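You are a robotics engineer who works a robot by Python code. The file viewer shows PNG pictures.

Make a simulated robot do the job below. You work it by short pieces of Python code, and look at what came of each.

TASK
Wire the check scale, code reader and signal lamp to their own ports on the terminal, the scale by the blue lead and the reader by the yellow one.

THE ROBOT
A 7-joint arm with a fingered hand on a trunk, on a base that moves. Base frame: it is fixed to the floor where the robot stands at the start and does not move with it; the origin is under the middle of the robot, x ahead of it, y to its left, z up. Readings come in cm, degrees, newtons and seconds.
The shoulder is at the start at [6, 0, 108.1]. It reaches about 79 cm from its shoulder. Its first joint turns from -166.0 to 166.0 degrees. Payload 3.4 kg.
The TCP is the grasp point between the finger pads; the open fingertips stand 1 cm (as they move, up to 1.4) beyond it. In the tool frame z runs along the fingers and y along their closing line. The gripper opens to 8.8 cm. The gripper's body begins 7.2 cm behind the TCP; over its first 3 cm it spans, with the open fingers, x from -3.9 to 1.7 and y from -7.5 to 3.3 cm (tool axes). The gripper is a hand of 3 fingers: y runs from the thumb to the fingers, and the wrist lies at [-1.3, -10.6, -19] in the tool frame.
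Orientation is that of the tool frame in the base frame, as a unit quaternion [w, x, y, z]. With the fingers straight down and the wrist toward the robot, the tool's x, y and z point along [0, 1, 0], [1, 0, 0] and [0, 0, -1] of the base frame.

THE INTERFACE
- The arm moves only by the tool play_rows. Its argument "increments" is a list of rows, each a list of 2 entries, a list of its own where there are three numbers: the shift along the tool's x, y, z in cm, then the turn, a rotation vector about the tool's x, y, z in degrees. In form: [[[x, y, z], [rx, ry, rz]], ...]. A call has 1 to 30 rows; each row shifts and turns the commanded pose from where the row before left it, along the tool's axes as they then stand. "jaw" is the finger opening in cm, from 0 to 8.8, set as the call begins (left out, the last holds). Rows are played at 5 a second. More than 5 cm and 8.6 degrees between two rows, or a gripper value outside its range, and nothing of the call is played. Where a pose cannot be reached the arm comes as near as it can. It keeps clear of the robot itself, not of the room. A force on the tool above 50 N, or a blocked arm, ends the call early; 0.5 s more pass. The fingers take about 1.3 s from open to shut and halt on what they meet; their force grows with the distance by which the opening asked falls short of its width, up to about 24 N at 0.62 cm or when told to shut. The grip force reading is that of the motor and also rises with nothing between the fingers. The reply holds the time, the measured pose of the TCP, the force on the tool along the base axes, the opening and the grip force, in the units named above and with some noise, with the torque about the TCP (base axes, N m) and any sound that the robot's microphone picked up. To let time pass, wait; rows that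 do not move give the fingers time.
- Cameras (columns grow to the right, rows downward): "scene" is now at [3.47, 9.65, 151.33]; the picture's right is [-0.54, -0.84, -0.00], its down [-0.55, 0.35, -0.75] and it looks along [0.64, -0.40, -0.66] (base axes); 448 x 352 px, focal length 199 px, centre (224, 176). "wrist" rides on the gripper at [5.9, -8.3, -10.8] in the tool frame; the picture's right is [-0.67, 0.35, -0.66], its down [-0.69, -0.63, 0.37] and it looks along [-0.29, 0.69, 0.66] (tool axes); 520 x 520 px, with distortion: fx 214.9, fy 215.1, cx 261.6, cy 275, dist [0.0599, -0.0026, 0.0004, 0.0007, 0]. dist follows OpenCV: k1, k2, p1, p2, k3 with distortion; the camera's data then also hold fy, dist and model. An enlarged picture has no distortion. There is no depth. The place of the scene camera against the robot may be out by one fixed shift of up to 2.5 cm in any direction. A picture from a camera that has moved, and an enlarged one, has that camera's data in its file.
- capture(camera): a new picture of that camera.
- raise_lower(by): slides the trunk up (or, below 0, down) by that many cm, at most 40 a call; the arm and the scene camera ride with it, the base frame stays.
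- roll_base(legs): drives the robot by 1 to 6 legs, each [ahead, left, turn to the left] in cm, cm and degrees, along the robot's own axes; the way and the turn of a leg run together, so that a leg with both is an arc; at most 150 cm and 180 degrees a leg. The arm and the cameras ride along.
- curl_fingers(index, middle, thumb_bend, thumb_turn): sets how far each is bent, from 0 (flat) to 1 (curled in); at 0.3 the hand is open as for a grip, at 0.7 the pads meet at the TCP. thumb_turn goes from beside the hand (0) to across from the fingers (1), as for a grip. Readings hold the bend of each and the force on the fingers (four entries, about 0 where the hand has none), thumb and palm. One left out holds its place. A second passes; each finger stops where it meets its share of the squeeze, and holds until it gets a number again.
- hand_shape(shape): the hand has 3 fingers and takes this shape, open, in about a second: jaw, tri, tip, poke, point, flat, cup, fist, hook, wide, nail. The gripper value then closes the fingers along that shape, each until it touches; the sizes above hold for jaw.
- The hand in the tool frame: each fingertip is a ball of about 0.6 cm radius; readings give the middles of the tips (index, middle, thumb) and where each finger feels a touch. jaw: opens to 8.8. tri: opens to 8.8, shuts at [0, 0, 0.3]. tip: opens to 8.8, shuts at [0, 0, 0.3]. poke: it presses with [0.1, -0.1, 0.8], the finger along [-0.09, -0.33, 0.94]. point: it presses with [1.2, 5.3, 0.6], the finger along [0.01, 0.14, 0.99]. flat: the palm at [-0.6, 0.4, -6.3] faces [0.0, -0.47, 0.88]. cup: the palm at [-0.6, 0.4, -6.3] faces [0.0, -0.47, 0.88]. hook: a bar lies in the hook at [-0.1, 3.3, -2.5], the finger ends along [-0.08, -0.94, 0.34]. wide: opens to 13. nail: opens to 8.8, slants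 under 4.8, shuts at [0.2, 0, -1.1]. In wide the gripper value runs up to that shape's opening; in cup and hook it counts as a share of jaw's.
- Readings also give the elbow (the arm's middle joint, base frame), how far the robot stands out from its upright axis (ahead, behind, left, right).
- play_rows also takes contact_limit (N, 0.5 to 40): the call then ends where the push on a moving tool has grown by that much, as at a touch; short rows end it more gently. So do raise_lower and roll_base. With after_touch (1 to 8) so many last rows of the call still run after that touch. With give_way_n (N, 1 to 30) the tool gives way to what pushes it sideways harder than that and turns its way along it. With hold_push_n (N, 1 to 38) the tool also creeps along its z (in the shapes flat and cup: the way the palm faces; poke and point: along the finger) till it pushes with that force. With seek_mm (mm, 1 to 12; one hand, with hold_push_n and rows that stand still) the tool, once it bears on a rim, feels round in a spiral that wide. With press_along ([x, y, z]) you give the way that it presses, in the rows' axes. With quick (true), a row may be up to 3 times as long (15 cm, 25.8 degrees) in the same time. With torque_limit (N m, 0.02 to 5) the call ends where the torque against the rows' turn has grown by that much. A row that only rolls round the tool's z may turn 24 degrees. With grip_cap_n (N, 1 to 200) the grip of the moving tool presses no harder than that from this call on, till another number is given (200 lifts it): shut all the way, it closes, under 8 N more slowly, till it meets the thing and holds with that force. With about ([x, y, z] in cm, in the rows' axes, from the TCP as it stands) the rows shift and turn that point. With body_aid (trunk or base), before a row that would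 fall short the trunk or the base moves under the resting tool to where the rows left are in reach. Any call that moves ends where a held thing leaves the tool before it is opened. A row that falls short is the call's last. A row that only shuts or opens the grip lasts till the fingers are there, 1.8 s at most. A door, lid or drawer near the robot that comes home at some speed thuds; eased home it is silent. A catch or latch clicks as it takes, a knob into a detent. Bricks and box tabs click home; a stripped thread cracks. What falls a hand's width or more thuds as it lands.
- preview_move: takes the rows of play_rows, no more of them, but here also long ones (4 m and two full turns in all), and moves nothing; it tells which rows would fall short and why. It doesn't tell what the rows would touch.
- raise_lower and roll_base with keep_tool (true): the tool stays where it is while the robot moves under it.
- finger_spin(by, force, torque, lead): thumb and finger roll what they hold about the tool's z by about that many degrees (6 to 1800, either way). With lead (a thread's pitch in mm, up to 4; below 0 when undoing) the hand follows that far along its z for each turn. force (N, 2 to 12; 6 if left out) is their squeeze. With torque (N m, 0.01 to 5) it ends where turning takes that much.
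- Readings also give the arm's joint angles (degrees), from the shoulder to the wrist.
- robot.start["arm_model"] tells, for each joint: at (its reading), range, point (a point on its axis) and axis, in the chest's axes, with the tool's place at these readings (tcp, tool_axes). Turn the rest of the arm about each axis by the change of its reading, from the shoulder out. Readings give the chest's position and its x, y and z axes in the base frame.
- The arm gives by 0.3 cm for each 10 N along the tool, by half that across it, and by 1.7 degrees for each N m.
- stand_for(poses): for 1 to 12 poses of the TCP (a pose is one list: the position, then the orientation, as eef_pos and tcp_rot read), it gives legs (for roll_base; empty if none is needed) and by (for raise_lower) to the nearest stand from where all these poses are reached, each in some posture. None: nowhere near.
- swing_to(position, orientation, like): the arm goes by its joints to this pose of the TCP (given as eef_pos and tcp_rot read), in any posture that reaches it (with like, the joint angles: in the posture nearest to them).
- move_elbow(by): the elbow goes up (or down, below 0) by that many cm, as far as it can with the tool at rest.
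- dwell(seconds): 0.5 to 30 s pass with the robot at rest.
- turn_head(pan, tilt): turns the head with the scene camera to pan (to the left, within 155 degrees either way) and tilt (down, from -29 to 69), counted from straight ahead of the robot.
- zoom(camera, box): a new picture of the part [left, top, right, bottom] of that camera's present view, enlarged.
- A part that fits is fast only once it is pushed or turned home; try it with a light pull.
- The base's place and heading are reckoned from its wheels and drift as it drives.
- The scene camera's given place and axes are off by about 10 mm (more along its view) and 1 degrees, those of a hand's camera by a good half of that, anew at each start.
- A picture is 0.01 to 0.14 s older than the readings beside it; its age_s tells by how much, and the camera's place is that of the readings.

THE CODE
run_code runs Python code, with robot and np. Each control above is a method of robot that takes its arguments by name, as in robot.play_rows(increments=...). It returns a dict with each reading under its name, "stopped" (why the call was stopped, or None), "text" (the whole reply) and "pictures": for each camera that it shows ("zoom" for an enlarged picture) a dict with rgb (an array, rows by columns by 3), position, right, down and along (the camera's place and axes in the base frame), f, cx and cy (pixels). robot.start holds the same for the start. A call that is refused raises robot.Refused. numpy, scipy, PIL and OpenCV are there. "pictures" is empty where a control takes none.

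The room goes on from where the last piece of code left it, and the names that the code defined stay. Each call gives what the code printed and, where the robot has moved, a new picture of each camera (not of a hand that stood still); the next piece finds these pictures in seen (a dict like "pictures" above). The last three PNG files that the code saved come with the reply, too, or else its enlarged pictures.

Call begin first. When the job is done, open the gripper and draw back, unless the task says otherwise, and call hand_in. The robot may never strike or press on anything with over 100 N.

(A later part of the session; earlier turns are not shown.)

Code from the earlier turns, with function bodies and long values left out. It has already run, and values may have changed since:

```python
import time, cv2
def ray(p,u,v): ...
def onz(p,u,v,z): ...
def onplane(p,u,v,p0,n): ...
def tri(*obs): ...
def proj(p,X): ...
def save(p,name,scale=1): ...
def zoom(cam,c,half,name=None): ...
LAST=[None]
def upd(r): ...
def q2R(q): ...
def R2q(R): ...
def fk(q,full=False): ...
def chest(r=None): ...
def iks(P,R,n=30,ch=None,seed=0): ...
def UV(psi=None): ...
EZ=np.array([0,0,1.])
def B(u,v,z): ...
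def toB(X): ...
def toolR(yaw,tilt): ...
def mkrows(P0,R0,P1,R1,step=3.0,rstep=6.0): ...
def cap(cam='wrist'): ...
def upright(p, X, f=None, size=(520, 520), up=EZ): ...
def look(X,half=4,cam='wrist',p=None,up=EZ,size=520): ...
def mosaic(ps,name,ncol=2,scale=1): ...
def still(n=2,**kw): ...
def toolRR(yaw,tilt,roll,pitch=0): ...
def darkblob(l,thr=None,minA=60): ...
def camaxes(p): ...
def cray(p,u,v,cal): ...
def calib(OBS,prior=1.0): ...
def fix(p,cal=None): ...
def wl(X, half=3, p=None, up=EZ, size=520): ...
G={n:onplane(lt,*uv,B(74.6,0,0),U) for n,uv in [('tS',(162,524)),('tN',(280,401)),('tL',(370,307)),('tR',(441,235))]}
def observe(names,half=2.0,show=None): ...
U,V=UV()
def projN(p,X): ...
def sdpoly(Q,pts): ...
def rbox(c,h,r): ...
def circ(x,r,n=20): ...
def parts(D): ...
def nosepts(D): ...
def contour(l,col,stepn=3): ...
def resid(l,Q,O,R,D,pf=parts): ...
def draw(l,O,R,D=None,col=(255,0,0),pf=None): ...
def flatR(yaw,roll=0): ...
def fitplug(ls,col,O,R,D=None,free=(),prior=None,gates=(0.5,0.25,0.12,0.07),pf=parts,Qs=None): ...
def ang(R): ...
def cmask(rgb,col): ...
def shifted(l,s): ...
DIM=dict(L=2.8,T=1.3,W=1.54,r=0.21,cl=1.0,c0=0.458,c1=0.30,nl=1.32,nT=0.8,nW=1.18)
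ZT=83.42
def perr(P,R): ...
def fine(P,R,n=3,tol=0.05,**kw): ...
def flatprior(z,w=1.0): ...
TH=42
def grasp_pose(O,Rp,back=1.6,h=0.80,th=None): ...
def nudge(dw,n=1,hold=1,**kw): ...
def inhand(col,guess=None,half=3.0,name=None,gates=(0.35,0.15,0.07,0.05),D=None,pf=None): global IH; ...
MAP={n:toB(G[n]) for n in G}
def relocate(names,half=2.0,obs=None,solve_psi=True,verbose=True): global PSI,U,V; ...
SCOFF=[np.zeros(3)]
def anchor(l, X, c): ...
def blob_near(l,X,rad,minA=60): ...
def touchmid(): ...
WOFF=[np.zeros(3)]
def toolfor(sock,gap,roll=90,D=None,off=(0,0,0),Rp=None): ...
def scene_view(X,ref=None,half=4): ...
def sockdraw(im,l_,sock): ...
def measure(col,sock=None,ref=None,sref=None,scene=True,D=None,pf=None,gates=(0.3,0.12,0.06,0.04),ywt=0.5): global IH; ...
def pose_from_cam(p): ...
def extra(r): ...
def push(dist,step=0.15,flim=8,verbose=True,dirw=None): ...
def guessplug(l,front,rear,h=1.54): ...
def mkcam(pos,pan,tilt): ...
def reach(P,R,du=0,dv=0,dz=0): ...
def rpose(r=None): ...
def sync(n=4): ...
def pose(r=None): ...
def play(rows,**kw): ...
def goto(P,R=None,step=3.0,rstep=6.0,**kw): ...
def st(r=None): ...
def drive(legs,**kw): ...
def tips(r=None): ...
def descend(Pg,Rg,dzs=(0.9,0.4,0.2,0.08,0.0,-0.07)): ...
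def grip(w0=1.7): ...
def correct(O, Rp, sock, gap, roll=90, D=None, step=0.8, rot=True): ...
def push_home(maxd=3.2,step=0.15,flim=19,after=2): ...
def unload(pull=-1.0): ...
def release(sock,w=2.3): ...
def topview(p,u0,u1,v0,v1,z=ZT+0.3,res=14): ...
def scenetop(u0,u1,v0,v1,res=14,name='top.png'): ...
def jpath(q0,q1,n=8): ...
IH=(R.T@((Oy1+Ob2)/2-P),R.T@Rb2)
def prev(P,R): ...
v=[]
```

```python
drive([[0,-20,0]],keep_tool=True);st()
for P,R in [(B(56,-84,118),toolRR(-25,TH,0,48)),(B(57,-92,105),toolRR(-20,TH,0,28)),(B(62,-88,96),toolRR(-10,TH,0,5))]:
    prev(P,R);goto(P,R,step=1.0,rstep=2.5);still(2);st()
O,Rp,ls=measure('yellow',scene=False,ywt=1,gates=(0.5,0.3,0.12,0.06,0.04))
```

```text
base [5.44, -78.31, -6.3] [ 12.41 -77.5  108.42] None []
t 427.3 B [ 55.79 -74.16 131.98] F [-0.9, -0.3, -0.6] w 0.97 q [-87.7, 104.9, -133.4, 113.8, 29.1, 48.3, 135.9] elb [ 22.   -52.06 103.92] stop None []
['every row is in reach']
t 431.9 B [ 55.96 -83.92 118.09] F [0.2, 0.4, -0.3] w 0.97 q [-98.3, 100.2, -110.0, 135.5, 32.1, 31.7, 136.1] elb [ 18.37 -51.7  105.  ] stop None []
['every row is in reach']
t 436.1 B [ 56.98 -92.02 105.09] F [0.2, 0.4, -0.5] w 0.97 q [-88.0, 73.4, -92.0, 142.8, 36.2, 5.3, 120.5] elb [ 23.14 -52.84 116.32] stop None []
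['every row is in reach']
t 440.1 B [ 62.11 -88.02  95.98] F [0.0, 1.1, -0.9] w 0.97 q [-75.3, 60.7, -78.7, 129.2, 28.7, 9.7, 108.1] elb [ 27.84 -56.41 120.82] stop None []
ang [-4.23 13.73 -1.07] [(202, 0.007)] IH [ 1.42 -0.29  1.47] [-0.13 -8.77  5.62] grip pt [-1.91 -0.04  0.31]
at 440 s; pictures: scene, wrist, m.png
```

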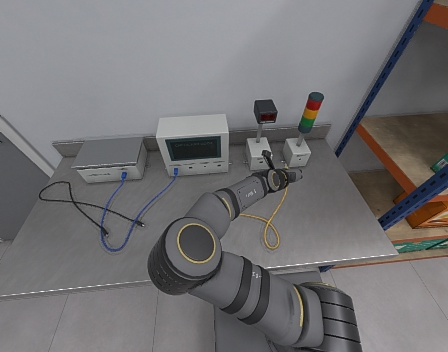

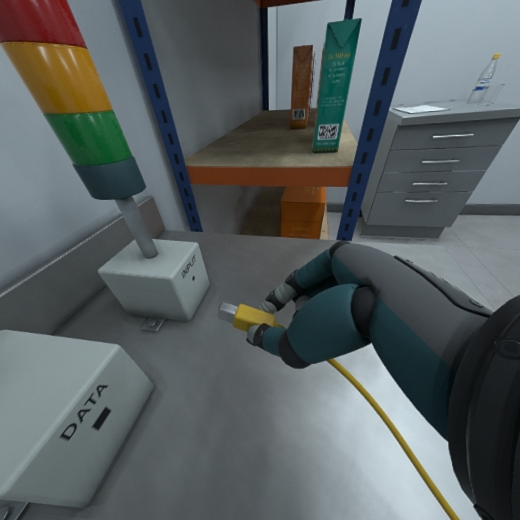

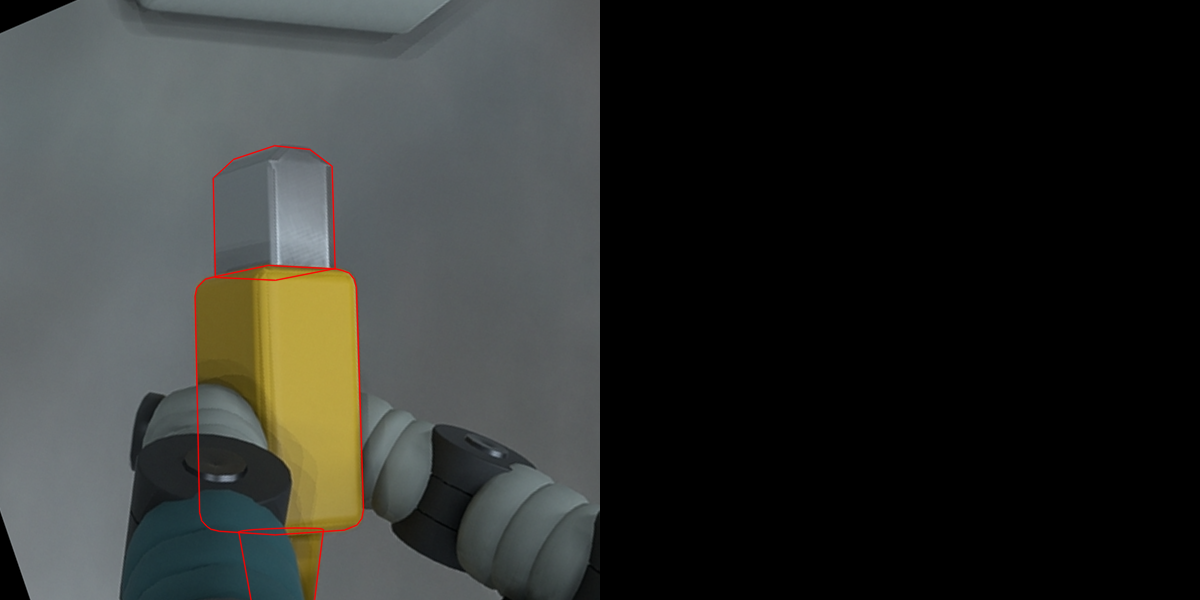

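```python
p=fix(cap())
G['reader']=onz(p,102,419,88.47);G['lamp']=onz(p,193,278,88.47);print(toB(G['reader']),toB(G['lamp']))
OB2={'reader':[],'lamp':[]};ims=[]
def obs2(names,OB,half=2.0):
    p=cap()
    for n in names:
        c=proj(fix(p),G[n])
        if not(30<c[0]<490 and 30<c[1]<490) or (G[n]-p['position'])@p['along']<1: continue
        l=wl(G[n],half,p=p);c=darkblob(l);ims.append(l)
        if c is not None and np.hypot(*(c-260))<120: OB[n].append((l,*c));cv2.circle(l['rgb'],(int(c[0]),int(c[1])),4,(255,0,0),-1)
obs2(['reader','lamp'],OB2)
for P,R in [(B(65,-92,93),toolRR(0,TH,0)),(B(65,-88,93),toolRR(0,TH,45)),(B(66,-85,92),toolRR(0,TH,90))]:
    prev(P,R);goto(P,R,step=1.2,rstep=3.5);still(2);st();obs2(['reader','lamp'],OB2)
for n in OB2:
    X,e=tri(*OB2[n]);print(n,toB(X),e);G[n]=X
mosaic(ims,'a.png',4,0.5)
```

```text
[ 74.45 -82.16  88.47] [ 74.54 -99.26  88.47]
['every row is in reach']
t 442.2 B [ 65.04 -92.02  92.87] F [-0.1, -0.6, -0.1] w 0.97 q [-52.2, 48.8, -64.3, 123.6, 19.5, -4.4, 95.9] elb [ 33.73 -63.63 124.58] stop None []
['every row is in reach']
t 446.1 B [ 64.95 -88.06  93.01] F [-0.1, 0.5, -0.4] w 1.07 q [35.2, 22.3, 17.1, 118.7, 25.5, 10.7, 72.4] elb [ 29.42 -84.63 131.68] stop None []
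['every row is in reach']
t 450.3 B [ 66.03 -84.93  91.95] F [-0.3, -0.4, -0.8] w 1.06 q [65.5, 49.5, 41.9, 105.7, 40.8, 35.5, 60.3] elb [ 29.05 -96.48 123.3 ] stop None []
reader [ 74.45 -82.27  88.45] [0.09, 0.09, 0.11, 0.02]
lamp [ 74.41 -99.32  88.47] [0.09, 0.09, 0.11]
at 450 s; pictures: scene, wrist, a.png
```

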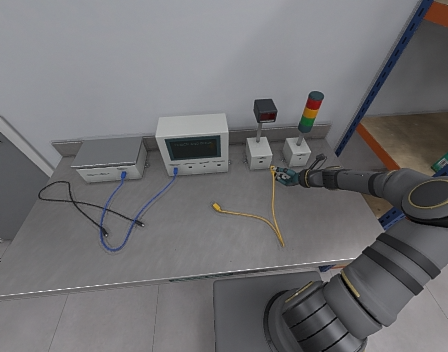

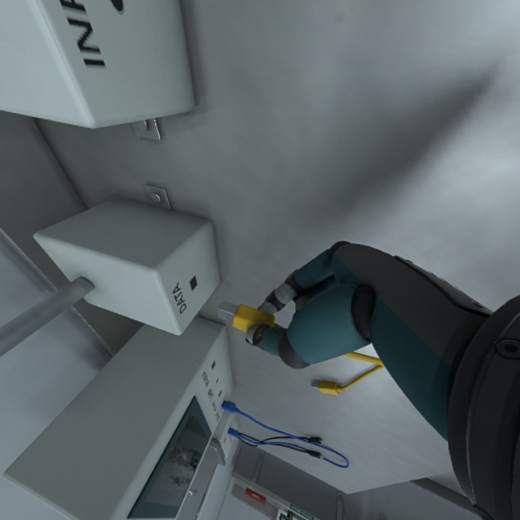

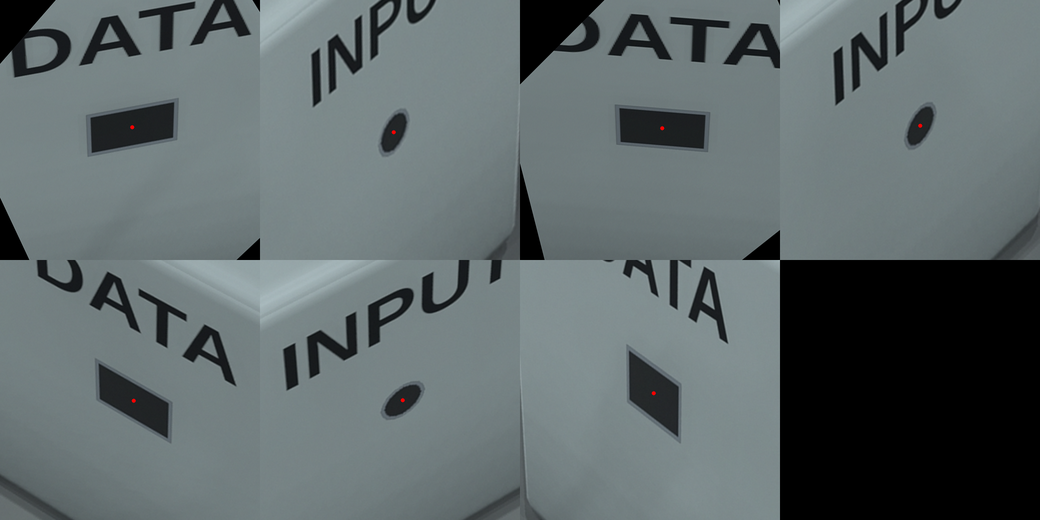

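```python
obs,ls=relocate(['tR','tL','tN'])
for n in G: G[n][2]=88.47
for n in ('reader','lamp'): MAP[n]=MAP['tR']+toB(G[n]-G['tR'])
print(MAP)
WOFF[0]=np.zeros(3)
O,Rp,ls=measure('yellow','reader','reader',scene=False,ywt=1)
correct(O,Rp,'reader',3.0);st()
s=scene_view(G['reader']-2*U,half=5);save(sockdraw(s['rgb'].copy(),s,'reader'),'a.png')
O,Rp,ls=measure('yellow','reader','reader',scene=False,ywt=1)
```

```text
reloc [ 0.18 -0.67 -0.01 -0.3 ] res [0.01 0.   0.  ] PSI -5.56 {'tR': array([ 74.87, -63.94,  88.46]), 'tL': array([ 74.87, -57.93,  88.46]), 'tN': array([ 74.89, -51.93,  88.44])}
{'tS': array([ 74.24, -45.64,  88.43]), 'tN': array([ 74.24, -51.65,  88.44]), 'tL': array([ 74.23, -57.66,  88.46]), 'tR': array([ 74.23, -63.67,  88.47]), 'scale': array([ 74.21, -24.66,  88.46]), 'reader': array([ 74.24, -81.61,  88.47]), 'lamp': array([ 74.28, -98.66,  88.47])}
 wrist anchor [ 0.01 -0.   -0.  ]
 tip-socket [-5.15 -2.83  3.73] ang [-9.48  3.96 86.66] [(196, 0.007)] IH [ 1.37 -0.1   1.44] [-3.67 -9.89  3.67] grip pt [-1.78  0.06  0.35]
t 452.6 B [ 68.55 -82.29  88.46] F [0.4, 0.1, 0.1] w 1.07 q [53.8, 59.9, 35.3, 89.7, 33.5, 46.7, 65.6] elb [ 34.26 -95.7  118.77] stop None []
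 wrist anchor [0.   0.   0.01]
 tip-socket [-2.99 -0.01  0.04] ang [-0.3   0.43 88.47] [(199, 0.011)] IH [ 1.39 -0.13  1.45] [ -5.22 -10.23   3.97] grip pt [-1.82  0.06  0.38]
at 453 s; pictures: scene, wrist, a.png, m.png
```

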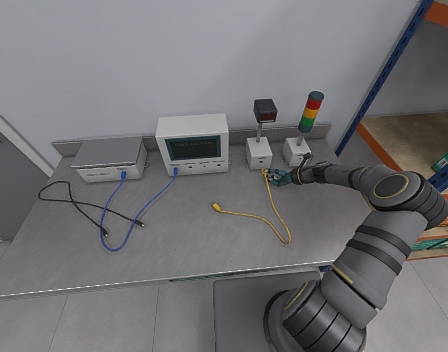

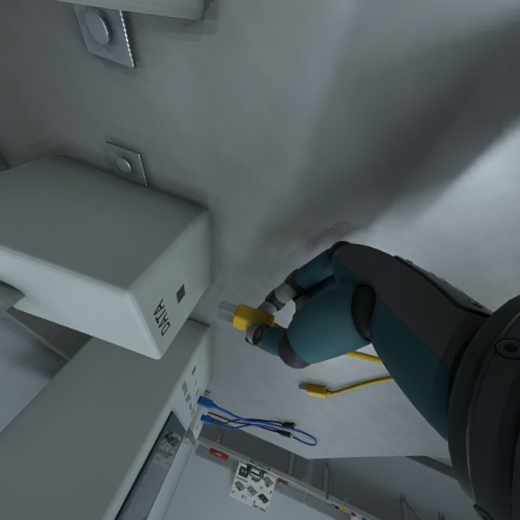

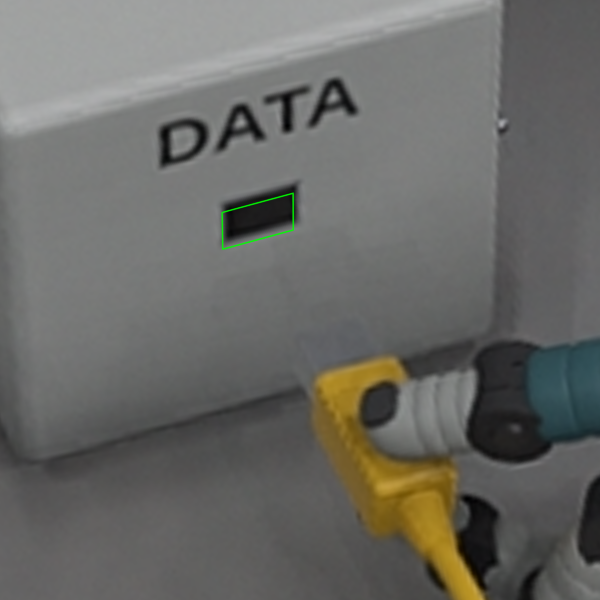

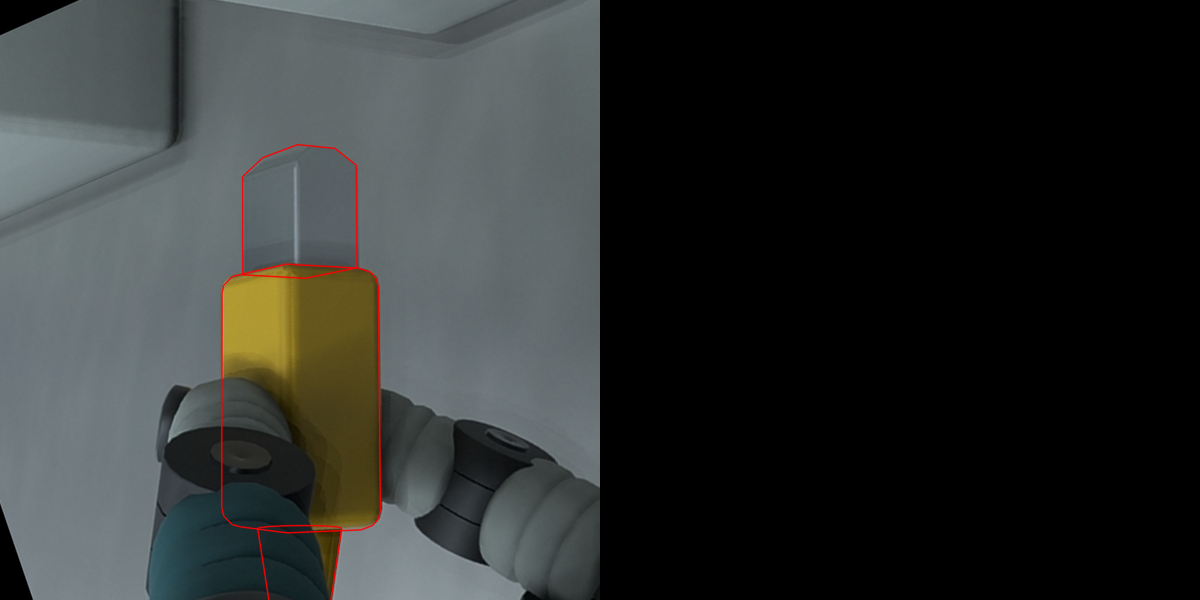

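```python
O,Rp,ls=measure('yellow','reader','reader','reader')
correct(O,Rp,'reader',1.6)
O,Rp,ls=measure('yellow','reader','reader','reader')
correct(O,Rp,'reader',0.9)
O,Rp,ls=measure('yellow','reader','reader','reader')
e=toB(O+DIM['nl']*Rp[:,0]-G['reader'])
if max(abs(e[1]),abs(e[2]))<0.12:
    nudge(B(0.6,-e[1]*0.6,-e[2]*0.6),2)
    r=push(1.4,0.2,flim=8)
    O,Rp,ls=measure('yellow','reader')
```

```text
wrist anchor [0.   0.   0.01]
 scene anchor [-0.06  0.07 -0.08]
 tip-socket [-2.98  0.    0.04] ang [-0.38  0.58 88.66] [(197, 0.009), (152, 0.013)] IH [ 1.39 -0.13  1.46] [ -5.05 -10.3    4.14] grip pt [-1.82  0.07  0.39]
 wrist anchor [-0.   -0.06 -0.11]
 scene anchor [-0.02  0.01 -0.02]
 tip-socket [-1.52 -0.03 -0.23] ang [-0.29 -3.41 93.27] [(189, 0.007), (139, 0.017)] IH [ 1.45 -0.09  1.53] [ -1.46 -10.7    1.06] grip pt [-1.78 -0.12  0.48]
 wrist anchor [ 0.   -0.15 -0.24]
 scene anchor [0. 0. 0.]
 tip-socket [-0.89 -0.   -0.01] ang [-0.22 -1.03 90.01] [(189, 0.008), (150, 0.018)] IH [ 1.39 -0.24  1.62] [ -1.35 -10.94   0.04] grip pt [-1.79 -0.15  0.54]
0.2 [ 71.43 -82.38  88.52] [-0.24 -0.52  0.05] [-0.03, -0.01, -0.01] 21.0 20.7 1.07 82.5 []
0.4 [ 71.63 -82.38  88.52] [-0.14  0.03  0.04] [0.0, 0.02, -0.02] 20.9 20.7 1.07 81.9 []
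0.6 [ 71.83 -82.38  88.52] [-0.27 -0.19 -0.06] [0.01, -0.02, -0.02] 21.0 21.0 1.07 81.1 []
0.8 [ 72.03 -82.38  88.52] [-2.15  0.02 -0.14] [0.02, -0.01, -0.01] 21.2 21.1 1.07 80.6 []
1.0 [ 72.23 -82.38  88.52] [-4.06 -0.42 -0.41] [0.02, -0.04, 0.03] 21.6 21.3 1.07 79.9 []
1.2 [ 72.43 -82.38  88.52] [-4.1  -0.32 -0.81] [0.04, 0.0, 0.05] 21.9 21.2 1.07 79.2 []
1.4 [ 72.63 -82.38  88.52] [-5.95  0.04 -0.59] [0.03, 0.02, 0.02] 21.8 21.5 1.07 78.6 []
 tip-socket [ 0.83 -0.   -0.03] ang [ 2.08  3.74 90.97] [(77, 0.012), (136, 0.02)] IH [ 1.19 -0.09  1.43] [-0.79 -8.53  4.84] grip pt [-1.64  0.1   0.36]
at 462 s; pictures: scene, wrist, m.png
```

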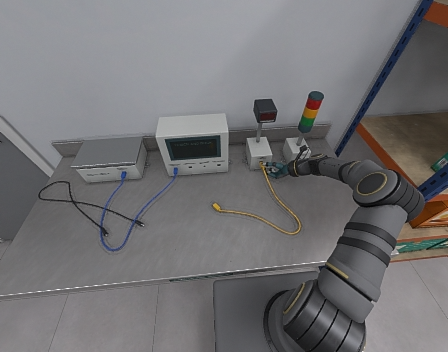

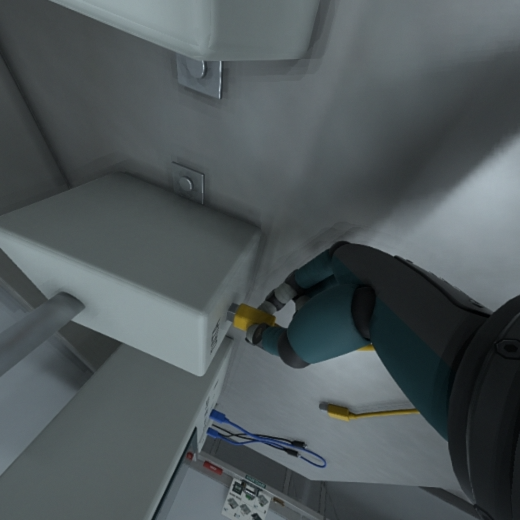

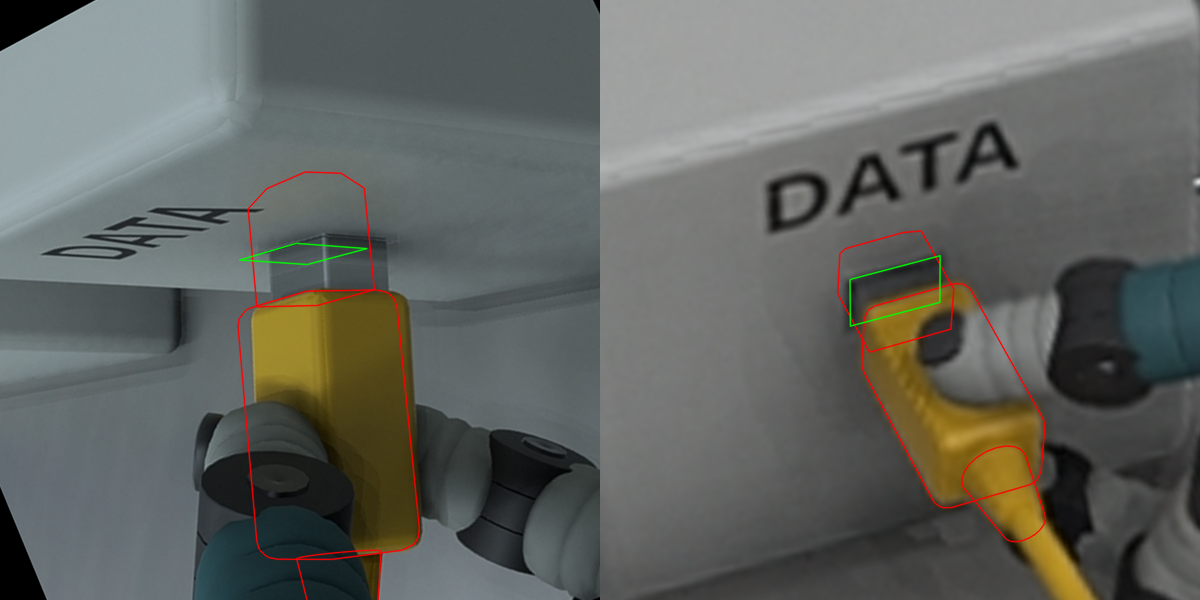

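```python
ok=push_home(maxd=2.0,flim=21);print(ok)
if ok:
    unload();release('reader')
```

```text
0.15 [ 72.56 -82.36  88.38] [-8.25 -0.79 -0.69] [0.01, 0.03, 0.03] 22.4 21.3 []
0.3 [ 72.55 -82.38  88.52] [-9.48 -1.52 -1.25] [-0.01, 0.03, 0.0] 22.3 21.0 []
0.45 [ 72.55 -82.35  88.3 ] [-10.77  -1.4   -0.95] [-0.01, 0.04, -0.01] 21.3 21.8 []
0.6 [ 72.58 -82.32  88.33] [-12.54  -1.2   -0.05] [-0.01, 0.02, -0.02] 22.0 22.1 []
0.75 [ 72.81 -82.52  88.36] [-14.69  -1.85   0.61] [-0.06, 0.06, 0.03] 21.9 22.7 []
0.9 [ 73.02 -82.34  88.42] [-11.2   -0.21   0.21] [-0.03, 0.0, 0.02] 21.3 22.0 ['heard: snap']
1.05 [ 73.15 -82.33  88.5 ] [-14.26  -0.5    1.12] [-0.02, 0.07, 0.0] 20.9 22.4 []
1.2 [ 73.3  -82.24  88.47] [-17.16  -0.02   1.17] [-0.03, 0.03, 0.01] 21.0 22.8 []
True
 back [-12.49  -0.53   1.25] []
 back [-9.96 -1.03  0.42] []
 back [-7.6   0.06 -0.27] []
 back [-4.26 -0.    1.2 ] []
 back [-1.65  0.53  1.01] []
 back [0.91 0.05 1.78] []
[0.1, 0.0, 0.0, 0.0, 0.0, 0.0] [0.46, -0.22, 0.35] 2.25 None
t 475.8 B [ 71.58 -84.44  88.47] F [-0.4, -0.1, -1.0] w 2.25 q [49.7, 64.1, 32.8, 78.2, 31.8, 50.7, 66.2] elb [ 36.03 -95.53 116.97] stop None []
[0.0, 0.1, 0.0, 0.0, 0.0, 0.1]
at 476 s; pictures: scene, wrist, a.png
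```

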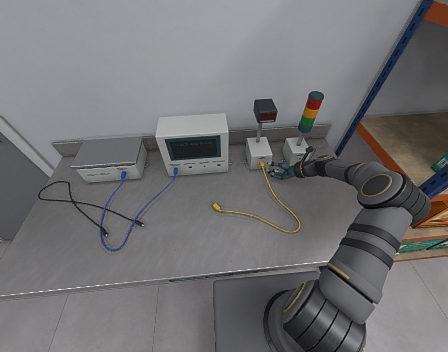

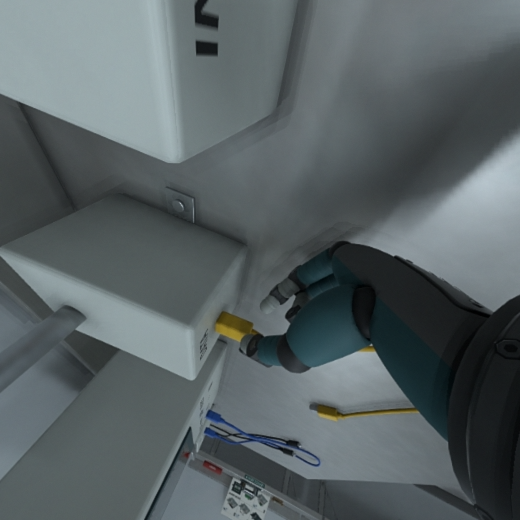

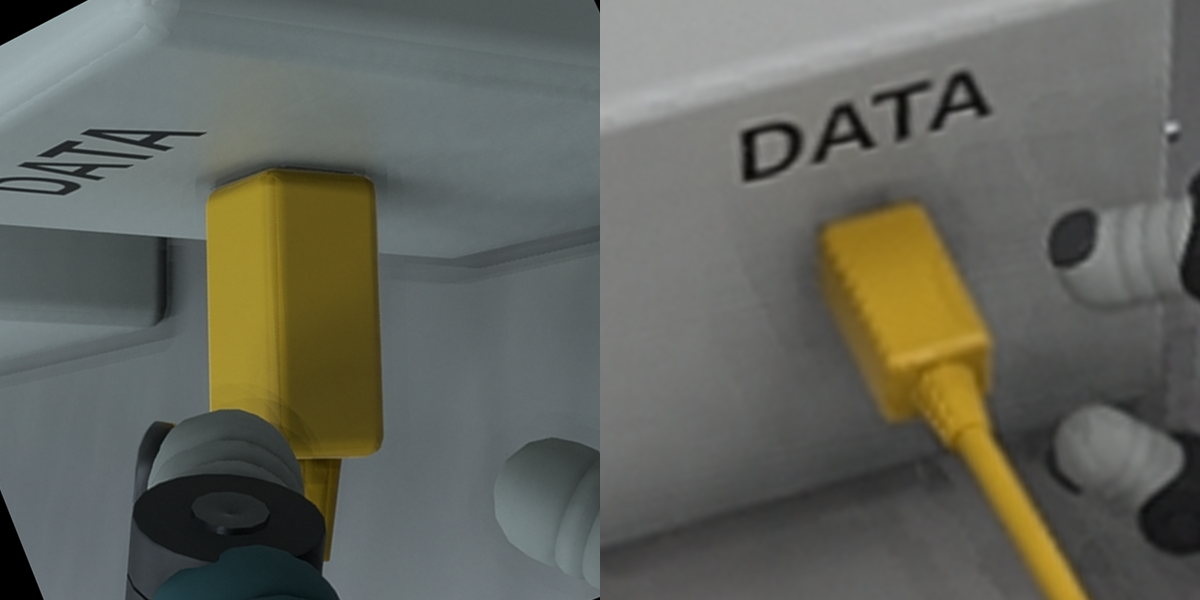

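```python
nudge(B(-0.6,-2.0,0),2);nudge(B(-1.5,0,7),5,contact_limit=5)
goto(B(62,-82,98),toolRR(10,TH,45));st()
z=scenetop(33,80,-105,-45,res=12)
goto(B(54,-72,98),toolRR(40,TH,0));st()
drive([[-3,18,0]]);st()
```

```text
t 482.3 B [ 62.03 -81.94  97.86] F [0.2, 0.5, 0.2] w 2.25 q [51.8, 8.5, 37.8, 127.1, 27.2, 18.5, 68.2] elb [ 24.23 -81.32 134.05] stop None []
  measured pose far from commanded [ 3.17 -3.62 -0.06] ['out of reach, approached as far as the arm can: row 6 (row 6: joint 4 at its end (1 is at the shoulder); short by 0.8 cm and 3.0 degrees)']
  off by 4.99 cm 21.1 deg ['out of reach, approached as far as the arm can: row 6 (row 6: joint 4 at its end (1 is at the shoulder); short by 0.8 cm and 3.0 degrees)']
t 485.9 B [ 57.41 -75.65  97.9 ] F [0.3, -0.5, -0.3] w 2.25 q [6.2, -7.0, 7.2, 146.6, 50.5, -4.9, 31.3] elb [ 18.98 -77.04 134.7 ] stop None []
base [4.33, -59.57, -6.2] [  9.87 -59.15 108.15] None []
t 488.8 B [ 54.44 -57.42  97.93] F [0.2, -0.9, 0.0] w 2.25 q [7.0, -7.0, 8.1, 146.6, 51.5, -5.0, 30.1] elb [ 16.19 -58.67 134.53] stop None []
at 489 s; pictures: scene, wrist, top.png
```

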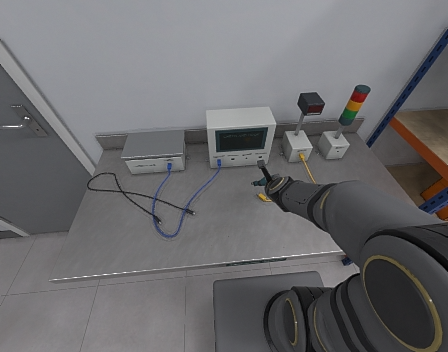

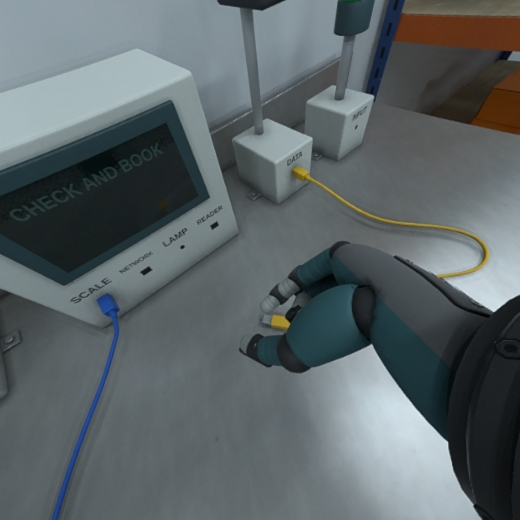

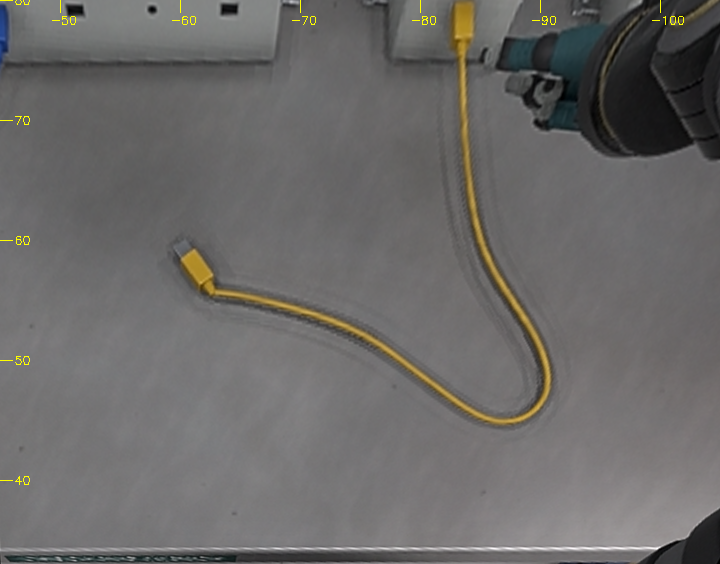

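```python
drive([[-5,0,0]])
goto(B(54,-61,92),toolR(35,TH));still(2);st()
obs,ls=relocate(['tR','tL','tN'])
for n in G: G[n][2]=88.47
l=wl(B(58,-61,84),4,up=U,size=700);save(l,'a.png')
```

```text
base [-0.66, -59.33, -6.1] [  4.98 -59.2  108.27] None []
t 493.1 B [ 53.84 -60.88  91.97] F [-0.6, 0.1, 0.4] w 2.25 q [-2.5, 15.7, -4.1, 141.2, 16.5, -30.9, 49.7] elb [ 21.24 -58.93 132.57] stop None []
reloc [ 0.08  0.34 -0.02  0.08] res [0.01 0.   0.01] PSI -5.48 {'tR': array([ 74.83, -63.71,  88.45]), 'tL': array([ 74.83, -57.7 ,  88.44]), 'tN': array([ 74.84, -51.69,  88.42])}
at 493 s; pictures: scene, wrist, a.png
```

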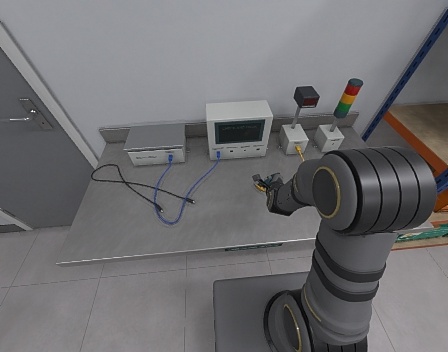

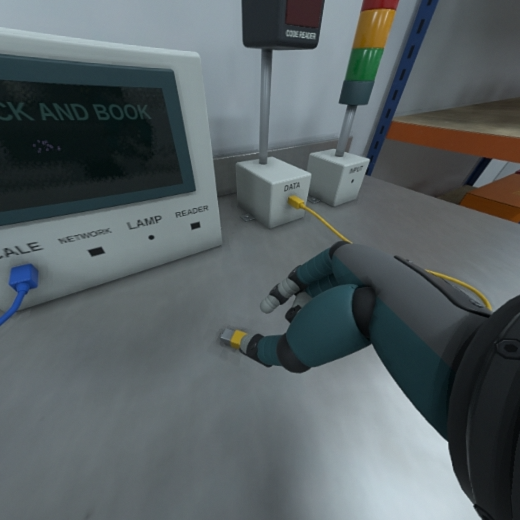

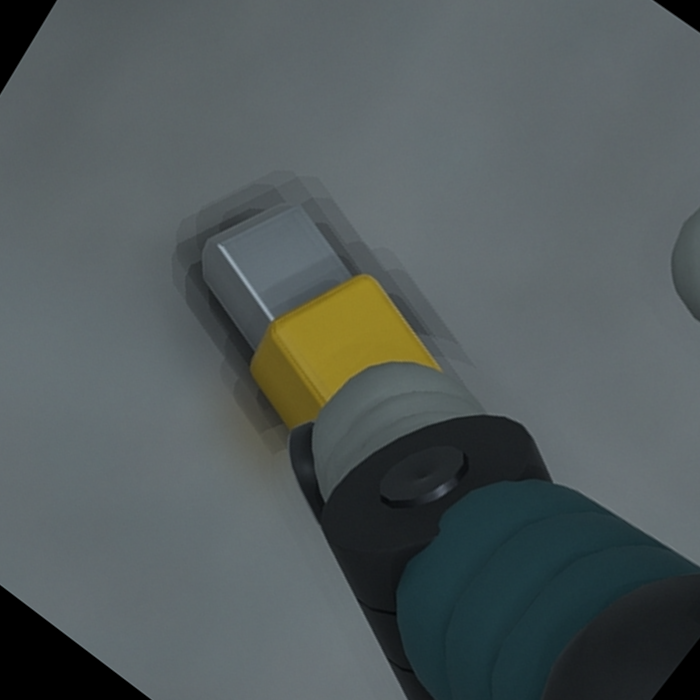

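```python
O0=onz(l,322,298,ZT+1.3);O0[2]=ZT+0.65
goto(B(51,-63,91),toolR(35,TH),jaw=2.9);still(3);st()
l=wl(B(58,-61,84),3.5,up=U,size=600)
def flatprior(z,w=1.0):
    return lambda O,R: w*np.array([O[2]-z,3*R[2,0],3*(R[2,1] if abs(R[2,2])>0.7 else R[2,2])])
Ob,Rb,_,inf=fitplug([l],'yellow',O0,flatR(35,90),prior=flatprior(ZT+0.65),gates=(0.4,0.25,0.12,0.06));print(toB(Ob),ang(Rb),inf)
Pg,Rg=grasp_pose(Ob,Rb,back=1.75,h=0.88)
goto(Pg+4*EZ,Rg);goto(Pg+1.6*EZ,Rg,step=1);still(2);st()
l2=wl(Ob-1.2*Rb[:,0],3.2,up=Rb[:,0],size=600)
Ob2,Rb2,_,inf=fitplug([l2],'yellow',Ob,Rb,prior=flatprior(ZT+0.65),gates=(0.25,0.12,0.06));print(toB(Ob2),ang(Rb2),inf,LAST[0]['fingertips'])
mosaic([draw(l,Ob,Rb),draw(l2,Ob2,Rb2)],'a.png')
```

```text
t 495.1 B [ 51.01 -62.94  91.08] F [0.8, -1.4, 0.3] w 2.73 q [2.1, 14.7, -4.6, 146.7, 7.5, -35.0, 54.7] elb [ 20.95 -59.91 133.06] stop None []
[ 58.34 -60.55  84.07] [35.96  0.11 89.56] [(239, 0.009)]
t 497.7 B [ 56.62 -61.58  86.15] F [0.1, 0.0, -0.1] w 2.73 q [0.5, 32.7, -2.7, 131.8, 10.5, -38.1, 54.5] elb [ 27.65 -59.68 128.41] stop None []
[ 58.27 -60.53  84.05] [35.97  0.17 89.8 ] [(175, 0.01)] [[0.05, 2.09, 0.29], [-0.68, -0.33, -3.92], [0.07, -2.04, 0.29]]
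at 498 s; pictures: scene, wrist, a.png
```

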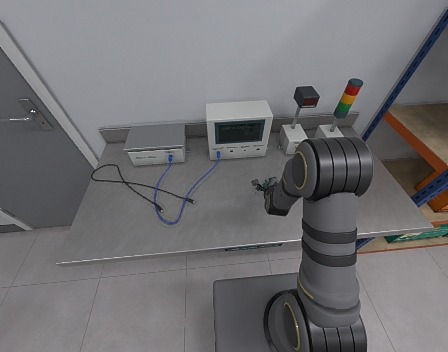

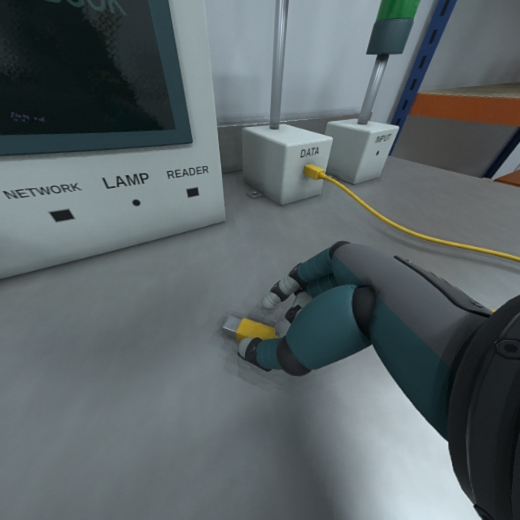

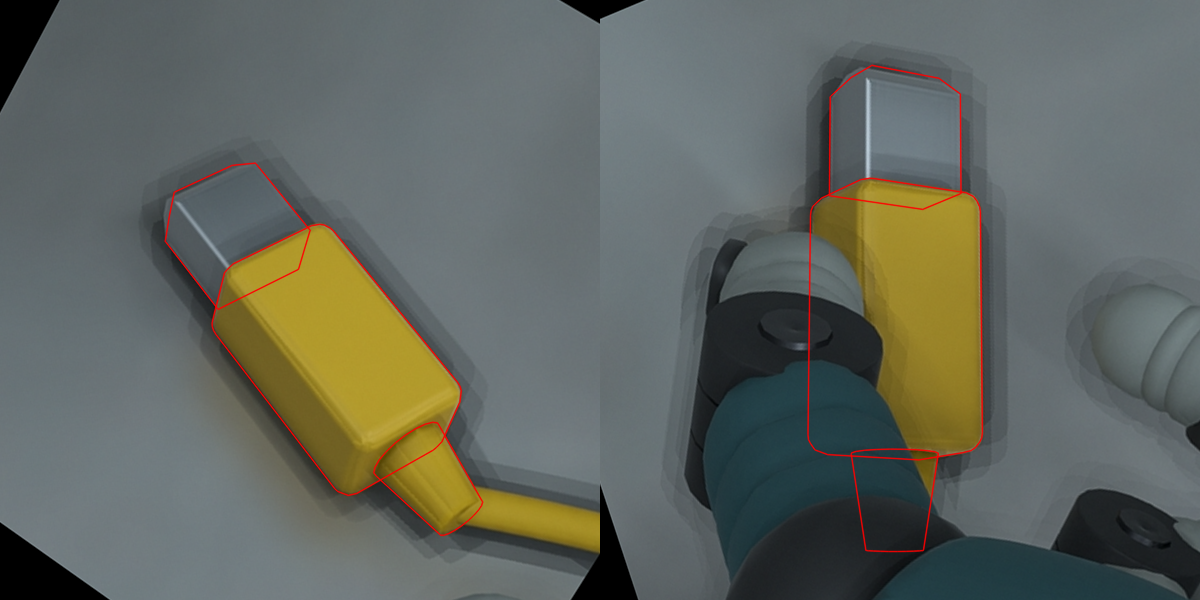

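```python
def measure(col,sock=None,ref=None,sref=None,scene=True,D=None,pf=None,gates=(0.3,0.12,0.06,0.04),ywt=0.5,Qf=None):
    global IH
    p=cap();P,R=pose_from_cam(p);R=pose()[1];e=WOFF[0];O=P+R@IH[0];Rp=R@IH[1]
    l=wl(O-0.3*Rp[:,0],3.3,up=Rp[:,0],size=600,p=p)
    if ref is not None:
        k=wl(G[ref],2,p=p);c=darkblob(k)
        if c is not None and np.hypot(*(c-260))<60: _,e=anchor(k,G[ref],c);WOFF[0]=e;print(' wrist anchor',toB(e))
    l['position']=l['position']+e;P=P+e;O=O+e;tm=P+R@touchmid()
    ls=[l]
    if scene: ls.append(scene_view(O,sref))
    prior=lambda O_,R_: np.array([ywt*0.6*(R[:,1]@(tm-(O_+R_[:,0]*(R_[:,0]@(tm-O_)))))])
    O,Rp,_,inf=fitplug(ls,col,O,Rp,D=D,prior=prior,gates=gates,pf=pf or parts)
    ims=[draw(l_,O,Rp,D,pf=pf) for l_ in ls]
    IH=(R.T@(O-P),R.T@Rp)
    if sock:
        for im,l_ in zip(ims,ls): sockdraw(im,l_,sock)
        print(' tip-socket',toB(O+(D or DIM)['nl']*Rp[:,0]-G[sock]),end=' ')
    print('ang',ang(Rp),inf,'IH',IH[0],'theta',round(np.degrees(np.arctan2(IH[1][2,0],IH[1][0,0])),1),'side',round(np.degrees(np.arcsin(IH[1][1,0])),1),'grip pt',Rp.T@(tm-O))
    mosaic(ims,'m.png');return O,Rp,ls
Pg,Rg=grasp_pose((Ob+Ob2)/2,Rb2,back=1.75,h=0.86,th=46)
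goto(Pg+1.4*EZ,Rg)
descend(Pg,Rg);P,R=pose();IH=(R.T@((Ob+Ob2)/2-P),R.T@Rb2)
grip(1.9);nudge(3*EZ,4);WOFF[0]=np.zeros(3)
O,Rp,ls=measure('yellow',scene=False,ywt=1)
goto(B(66,-63.7,89.5),toolR(0,46),step=1.0,rstep=3);still(2);st()
O,Rp,ls=measure('yellow','tR','tR',scene=False,ywt=1)
s=scene_view(G['tR']-3*U,half=6);save(sockdraw(draw(s,O,Rp),s,'tR'),'a.png')
```

```text
0.9 [-0.12, -0.09, -0.08] [0.0, 0.0, 0.0, 0.0, 0.0, 0.0] [85.14 87.55 85.16]
0.4 [0.2, 0.19, -0.36] [0.0, 0.1, 0.0, 0.0, 0.1, 0.1] [84.8  87.21 84.82]
0.2 [-0.11, 0.12, -0.05] [0.1, 0.1, 0.0, 0.0, 0.0, 0.1] [84.48 86.89 84.5 ]
0.08 [-0.14, -0.1, 0.37] [0.0, 0.0, 0.1, 0.0, 0.0, 0.1] [84.41 86.82 84.43]
0.0 [-0.04, -0.2, -0.05] [0.0, 0.0, 0.0, 0.0, 0.1, 0.0] [84.4  86.81 84.42]
-0.07 [-0.45, 0.08, 1.14] [0.5, 0.1, 0.0, 0.1, 1.1, 0.0] [84.2  86.65 84.33]
grip [[0.16, 1.0, 0.33], [-0.68, -0.16, -4.93], [-0.07, -1.07, 0.2]] [16.9, 0.0, 0.0, 0.1, 17.1, 0.0] 1.12 [0.0, 0.23, 0.53] [[0.1, 0.8, 0.35], None, [0.01, -0.76, 0.22]]
ang [31.7  -0.32 94.57] [(190, 0.009)] IH [1.21 0.24 1.85] theta 46.3 side 4.3 grip pt [-1.92  0.36 -0.09]
t 512.7 B [ 65.78 -63.71  89.58] F [0.0, -0.3, -1.4] w 1.04 q [-14.6, 43.0, -6.5, 101.9, 87.2, -40.2, 16.2] elb [ 30.62 -54.62 125.13] stop None []
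 wrist anchor [ 0.05  0.1  -0.02]
 tip-socket [-5.53  0.32  0.73] ang [ 0.35 -3.62 79.8 ] [(185, 0.014)] IH [ 1.15 -0.07  1.68] theta 49.6 side -0.3 grip pt [-1.75  0.18  0.  ]
at 513 s; pictures: scene, wrist, m.png, a.png
```

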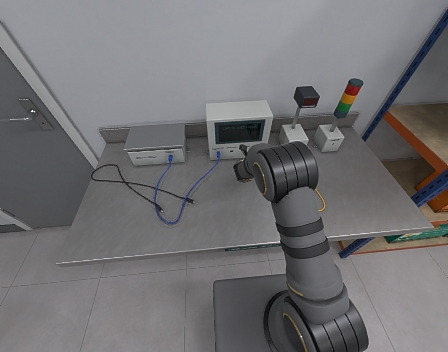

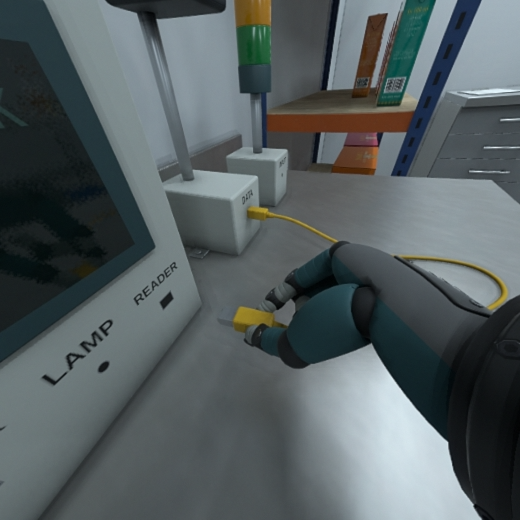

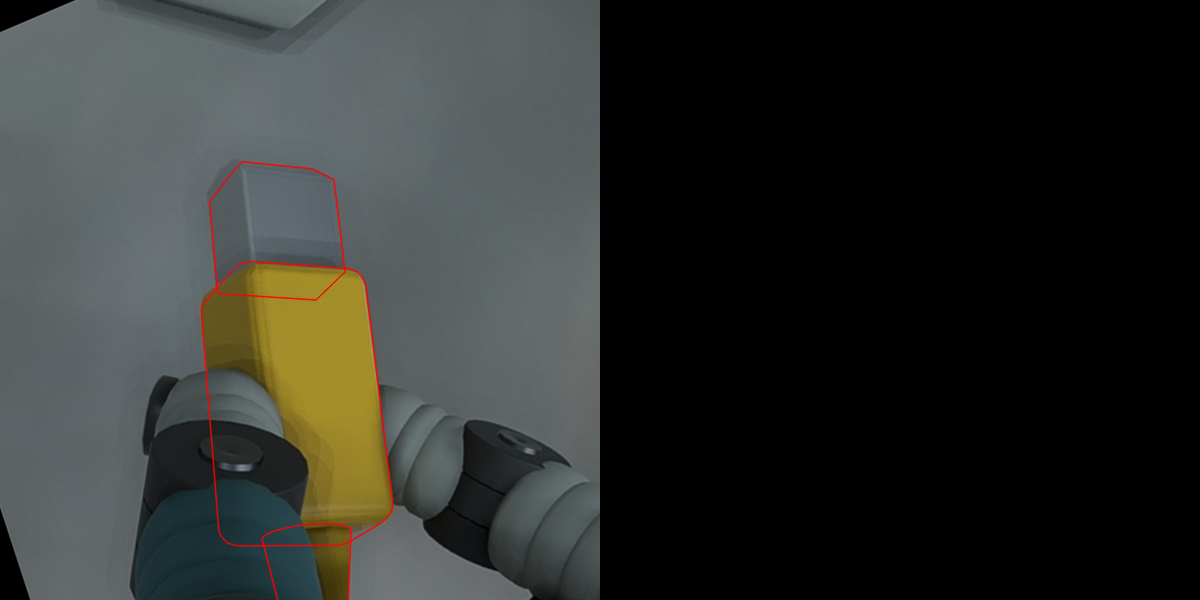

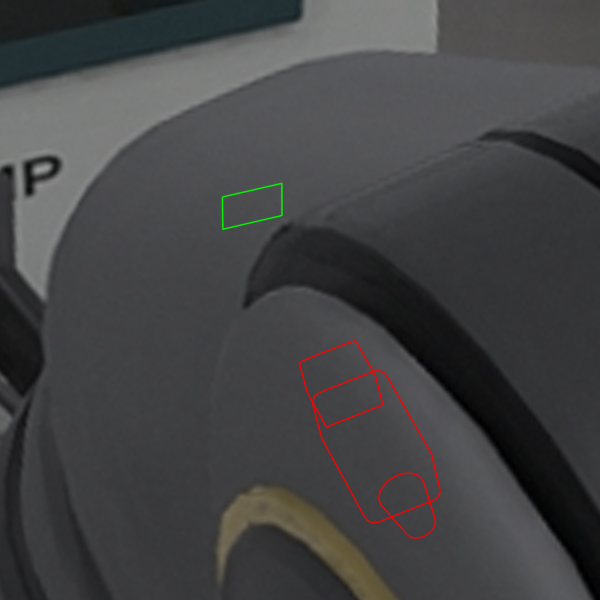

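```python
from scipy.ndimage import map_coordinates, gaussian_filter1d
def nose_edges(l,O,Rp,D=None,win=0.16):
    # the three visible long edges of the nose: returns [(model line ends, image points)]
    D=D or DIM;g=l['rgb'].astype(np.float32).mean(2);out=[]
    cs=[(sy*(D['nT']/2-0.02),sz*(D['nW']/2-0.02)) for sy in(-1,1) for sz in(-1,1)]
    dist=[np.linalg.norm(O+Rp@np.array([0.6,y,z])-l['position']) for y,z in cs];far=int(np.argmax(dist));near=int(np.argmin(dist))
    for i,(y,z) in enumerate(cs):
        if i==far: continue
        ends=np.array([[0.3,y,z],[0.95,y,z]]);uv,zz=projN(l,ends@Rp.T+O);t=uv[1]-uv[0];t/=np.linalg.norm(t);n=np.array([-t[1],t[0]])
        w=int(win*l['f']/zz.mean());offs=np.arange(-w,w+1)
        pts=uv[0]+np.linspace(0,1,30)[:,None]*(uv[1]-uv[0])
        S=pts[:,None,:]+offs[None,:,None]*n
        prof=map_coordinates(g,[S[...,1],S[...,0]],order=1).mean(0)
        gr=np.abs(gaussian_filter1d(prof,2.0 if i==near else 1.2,order=1));k=int(np.argmax(gr))
        out.append((ends.mean(0),uv.mean(0)+offs[k]*n,n,gr[k],i==near))
    return out
def refine_nose(l,col,O,Rp,tm,Rt,D=None,ywt=1.0):
    for it in range(2):
        E=nose_edges(l,O,Rp,D)
        def prior(O_,R_):
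            res=[ywt*0.6*(Rt[:,1]@(tm-(O_+R_[:,0]*(R_[:,0]@(tm-O_))))-0.05)]
            for m,c,n,g,near in E:
                uv,z=projN(l,[R_@m+O_]);res.append((4 if near else 2)*min(1,g/0.8)*((uv[0]-c)@n)*z[0]/l['f'])
            return np.array(res)
        O,Rp,_,inf=fitplug([l],col,O,Rp,D=D,prior=prior,gates=(0.1,0.05))
    im=draw(l,O,Rp,D)
    for m,c,n,g,near in E: cv2.circle(im,(int(round(c[0])),int(round(c[1]))),3,(0,255,255),-1)
    return O,Rp,im
def measure1(col,sock,ref):
    global IH
    O,Rp,ls=measure(col,sock,ref,scene=False,ywt=1)
    P,R=pose_from_cam(cap());P=P+WOFF[0];tm=P+R@touchmid()
    O,Rp,im=refine_nose(ls[0],col,O,Rp,tm,R);IH=(R.T@(O-P),R.T@Rp)
    print('  refined tip-socket',toB(O+DIM['nl']*Rp[:,0]-G[sock]),ang(Rp),'grip',Rp.T@(tm-O))
    save(sockdraw(im,ls[0],sock),'m.png');return O,Rp,ls
O,Rp,ls=measure1('yellow','tR','tR')
correct(O,Rp,'tR',2.5);st()
O,Rp,ls=measure1('yellow','tR','tR')
```

```text
wrist anchor [ 0.05  0.1  -0.02]
 tip-socket [-5.54  0.32  0.73] ang [ 0.22 -3.74 79.1 ] [(184, 0.015)] IH [ 1.15 -0.07  1.67] theta 49.7 side -0.2 grip pt [-1.74  0.18  0.01]
  refined tip-socket [-5.52  0.3   0.66] [-0.15 -4.82 87.5 ] grip [-1.76  0.19 -0.02]
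t 514.8 B [ 68.92 -63.97  88.52] F [0.9, 0.3, -0.1] w 1.04 q [-13.5, 48.6, -7.2, 95.3, 82.9, -37.9, 23.1] elb [ 32.53 -54.89 123.06] stop None []
 wrist anchor [0.17 0.03 0.12]
 tip-socket [-2.31 -0.59  0.24] ang [ -8.48   4.95 103.01] [(172, 0.011)] IH [1.34 0.38 1.84] theta 45.4 side 8.4 grip pt [-1.95  0.32 -0.1 ]
  refined tip-socket [-2.33 -0.48  0.41] [ -6.89   7.57 105.77] grip [-1.92  0.29 -0.1 ]
at 515 s; pictures: scene, wrist, m.png
```

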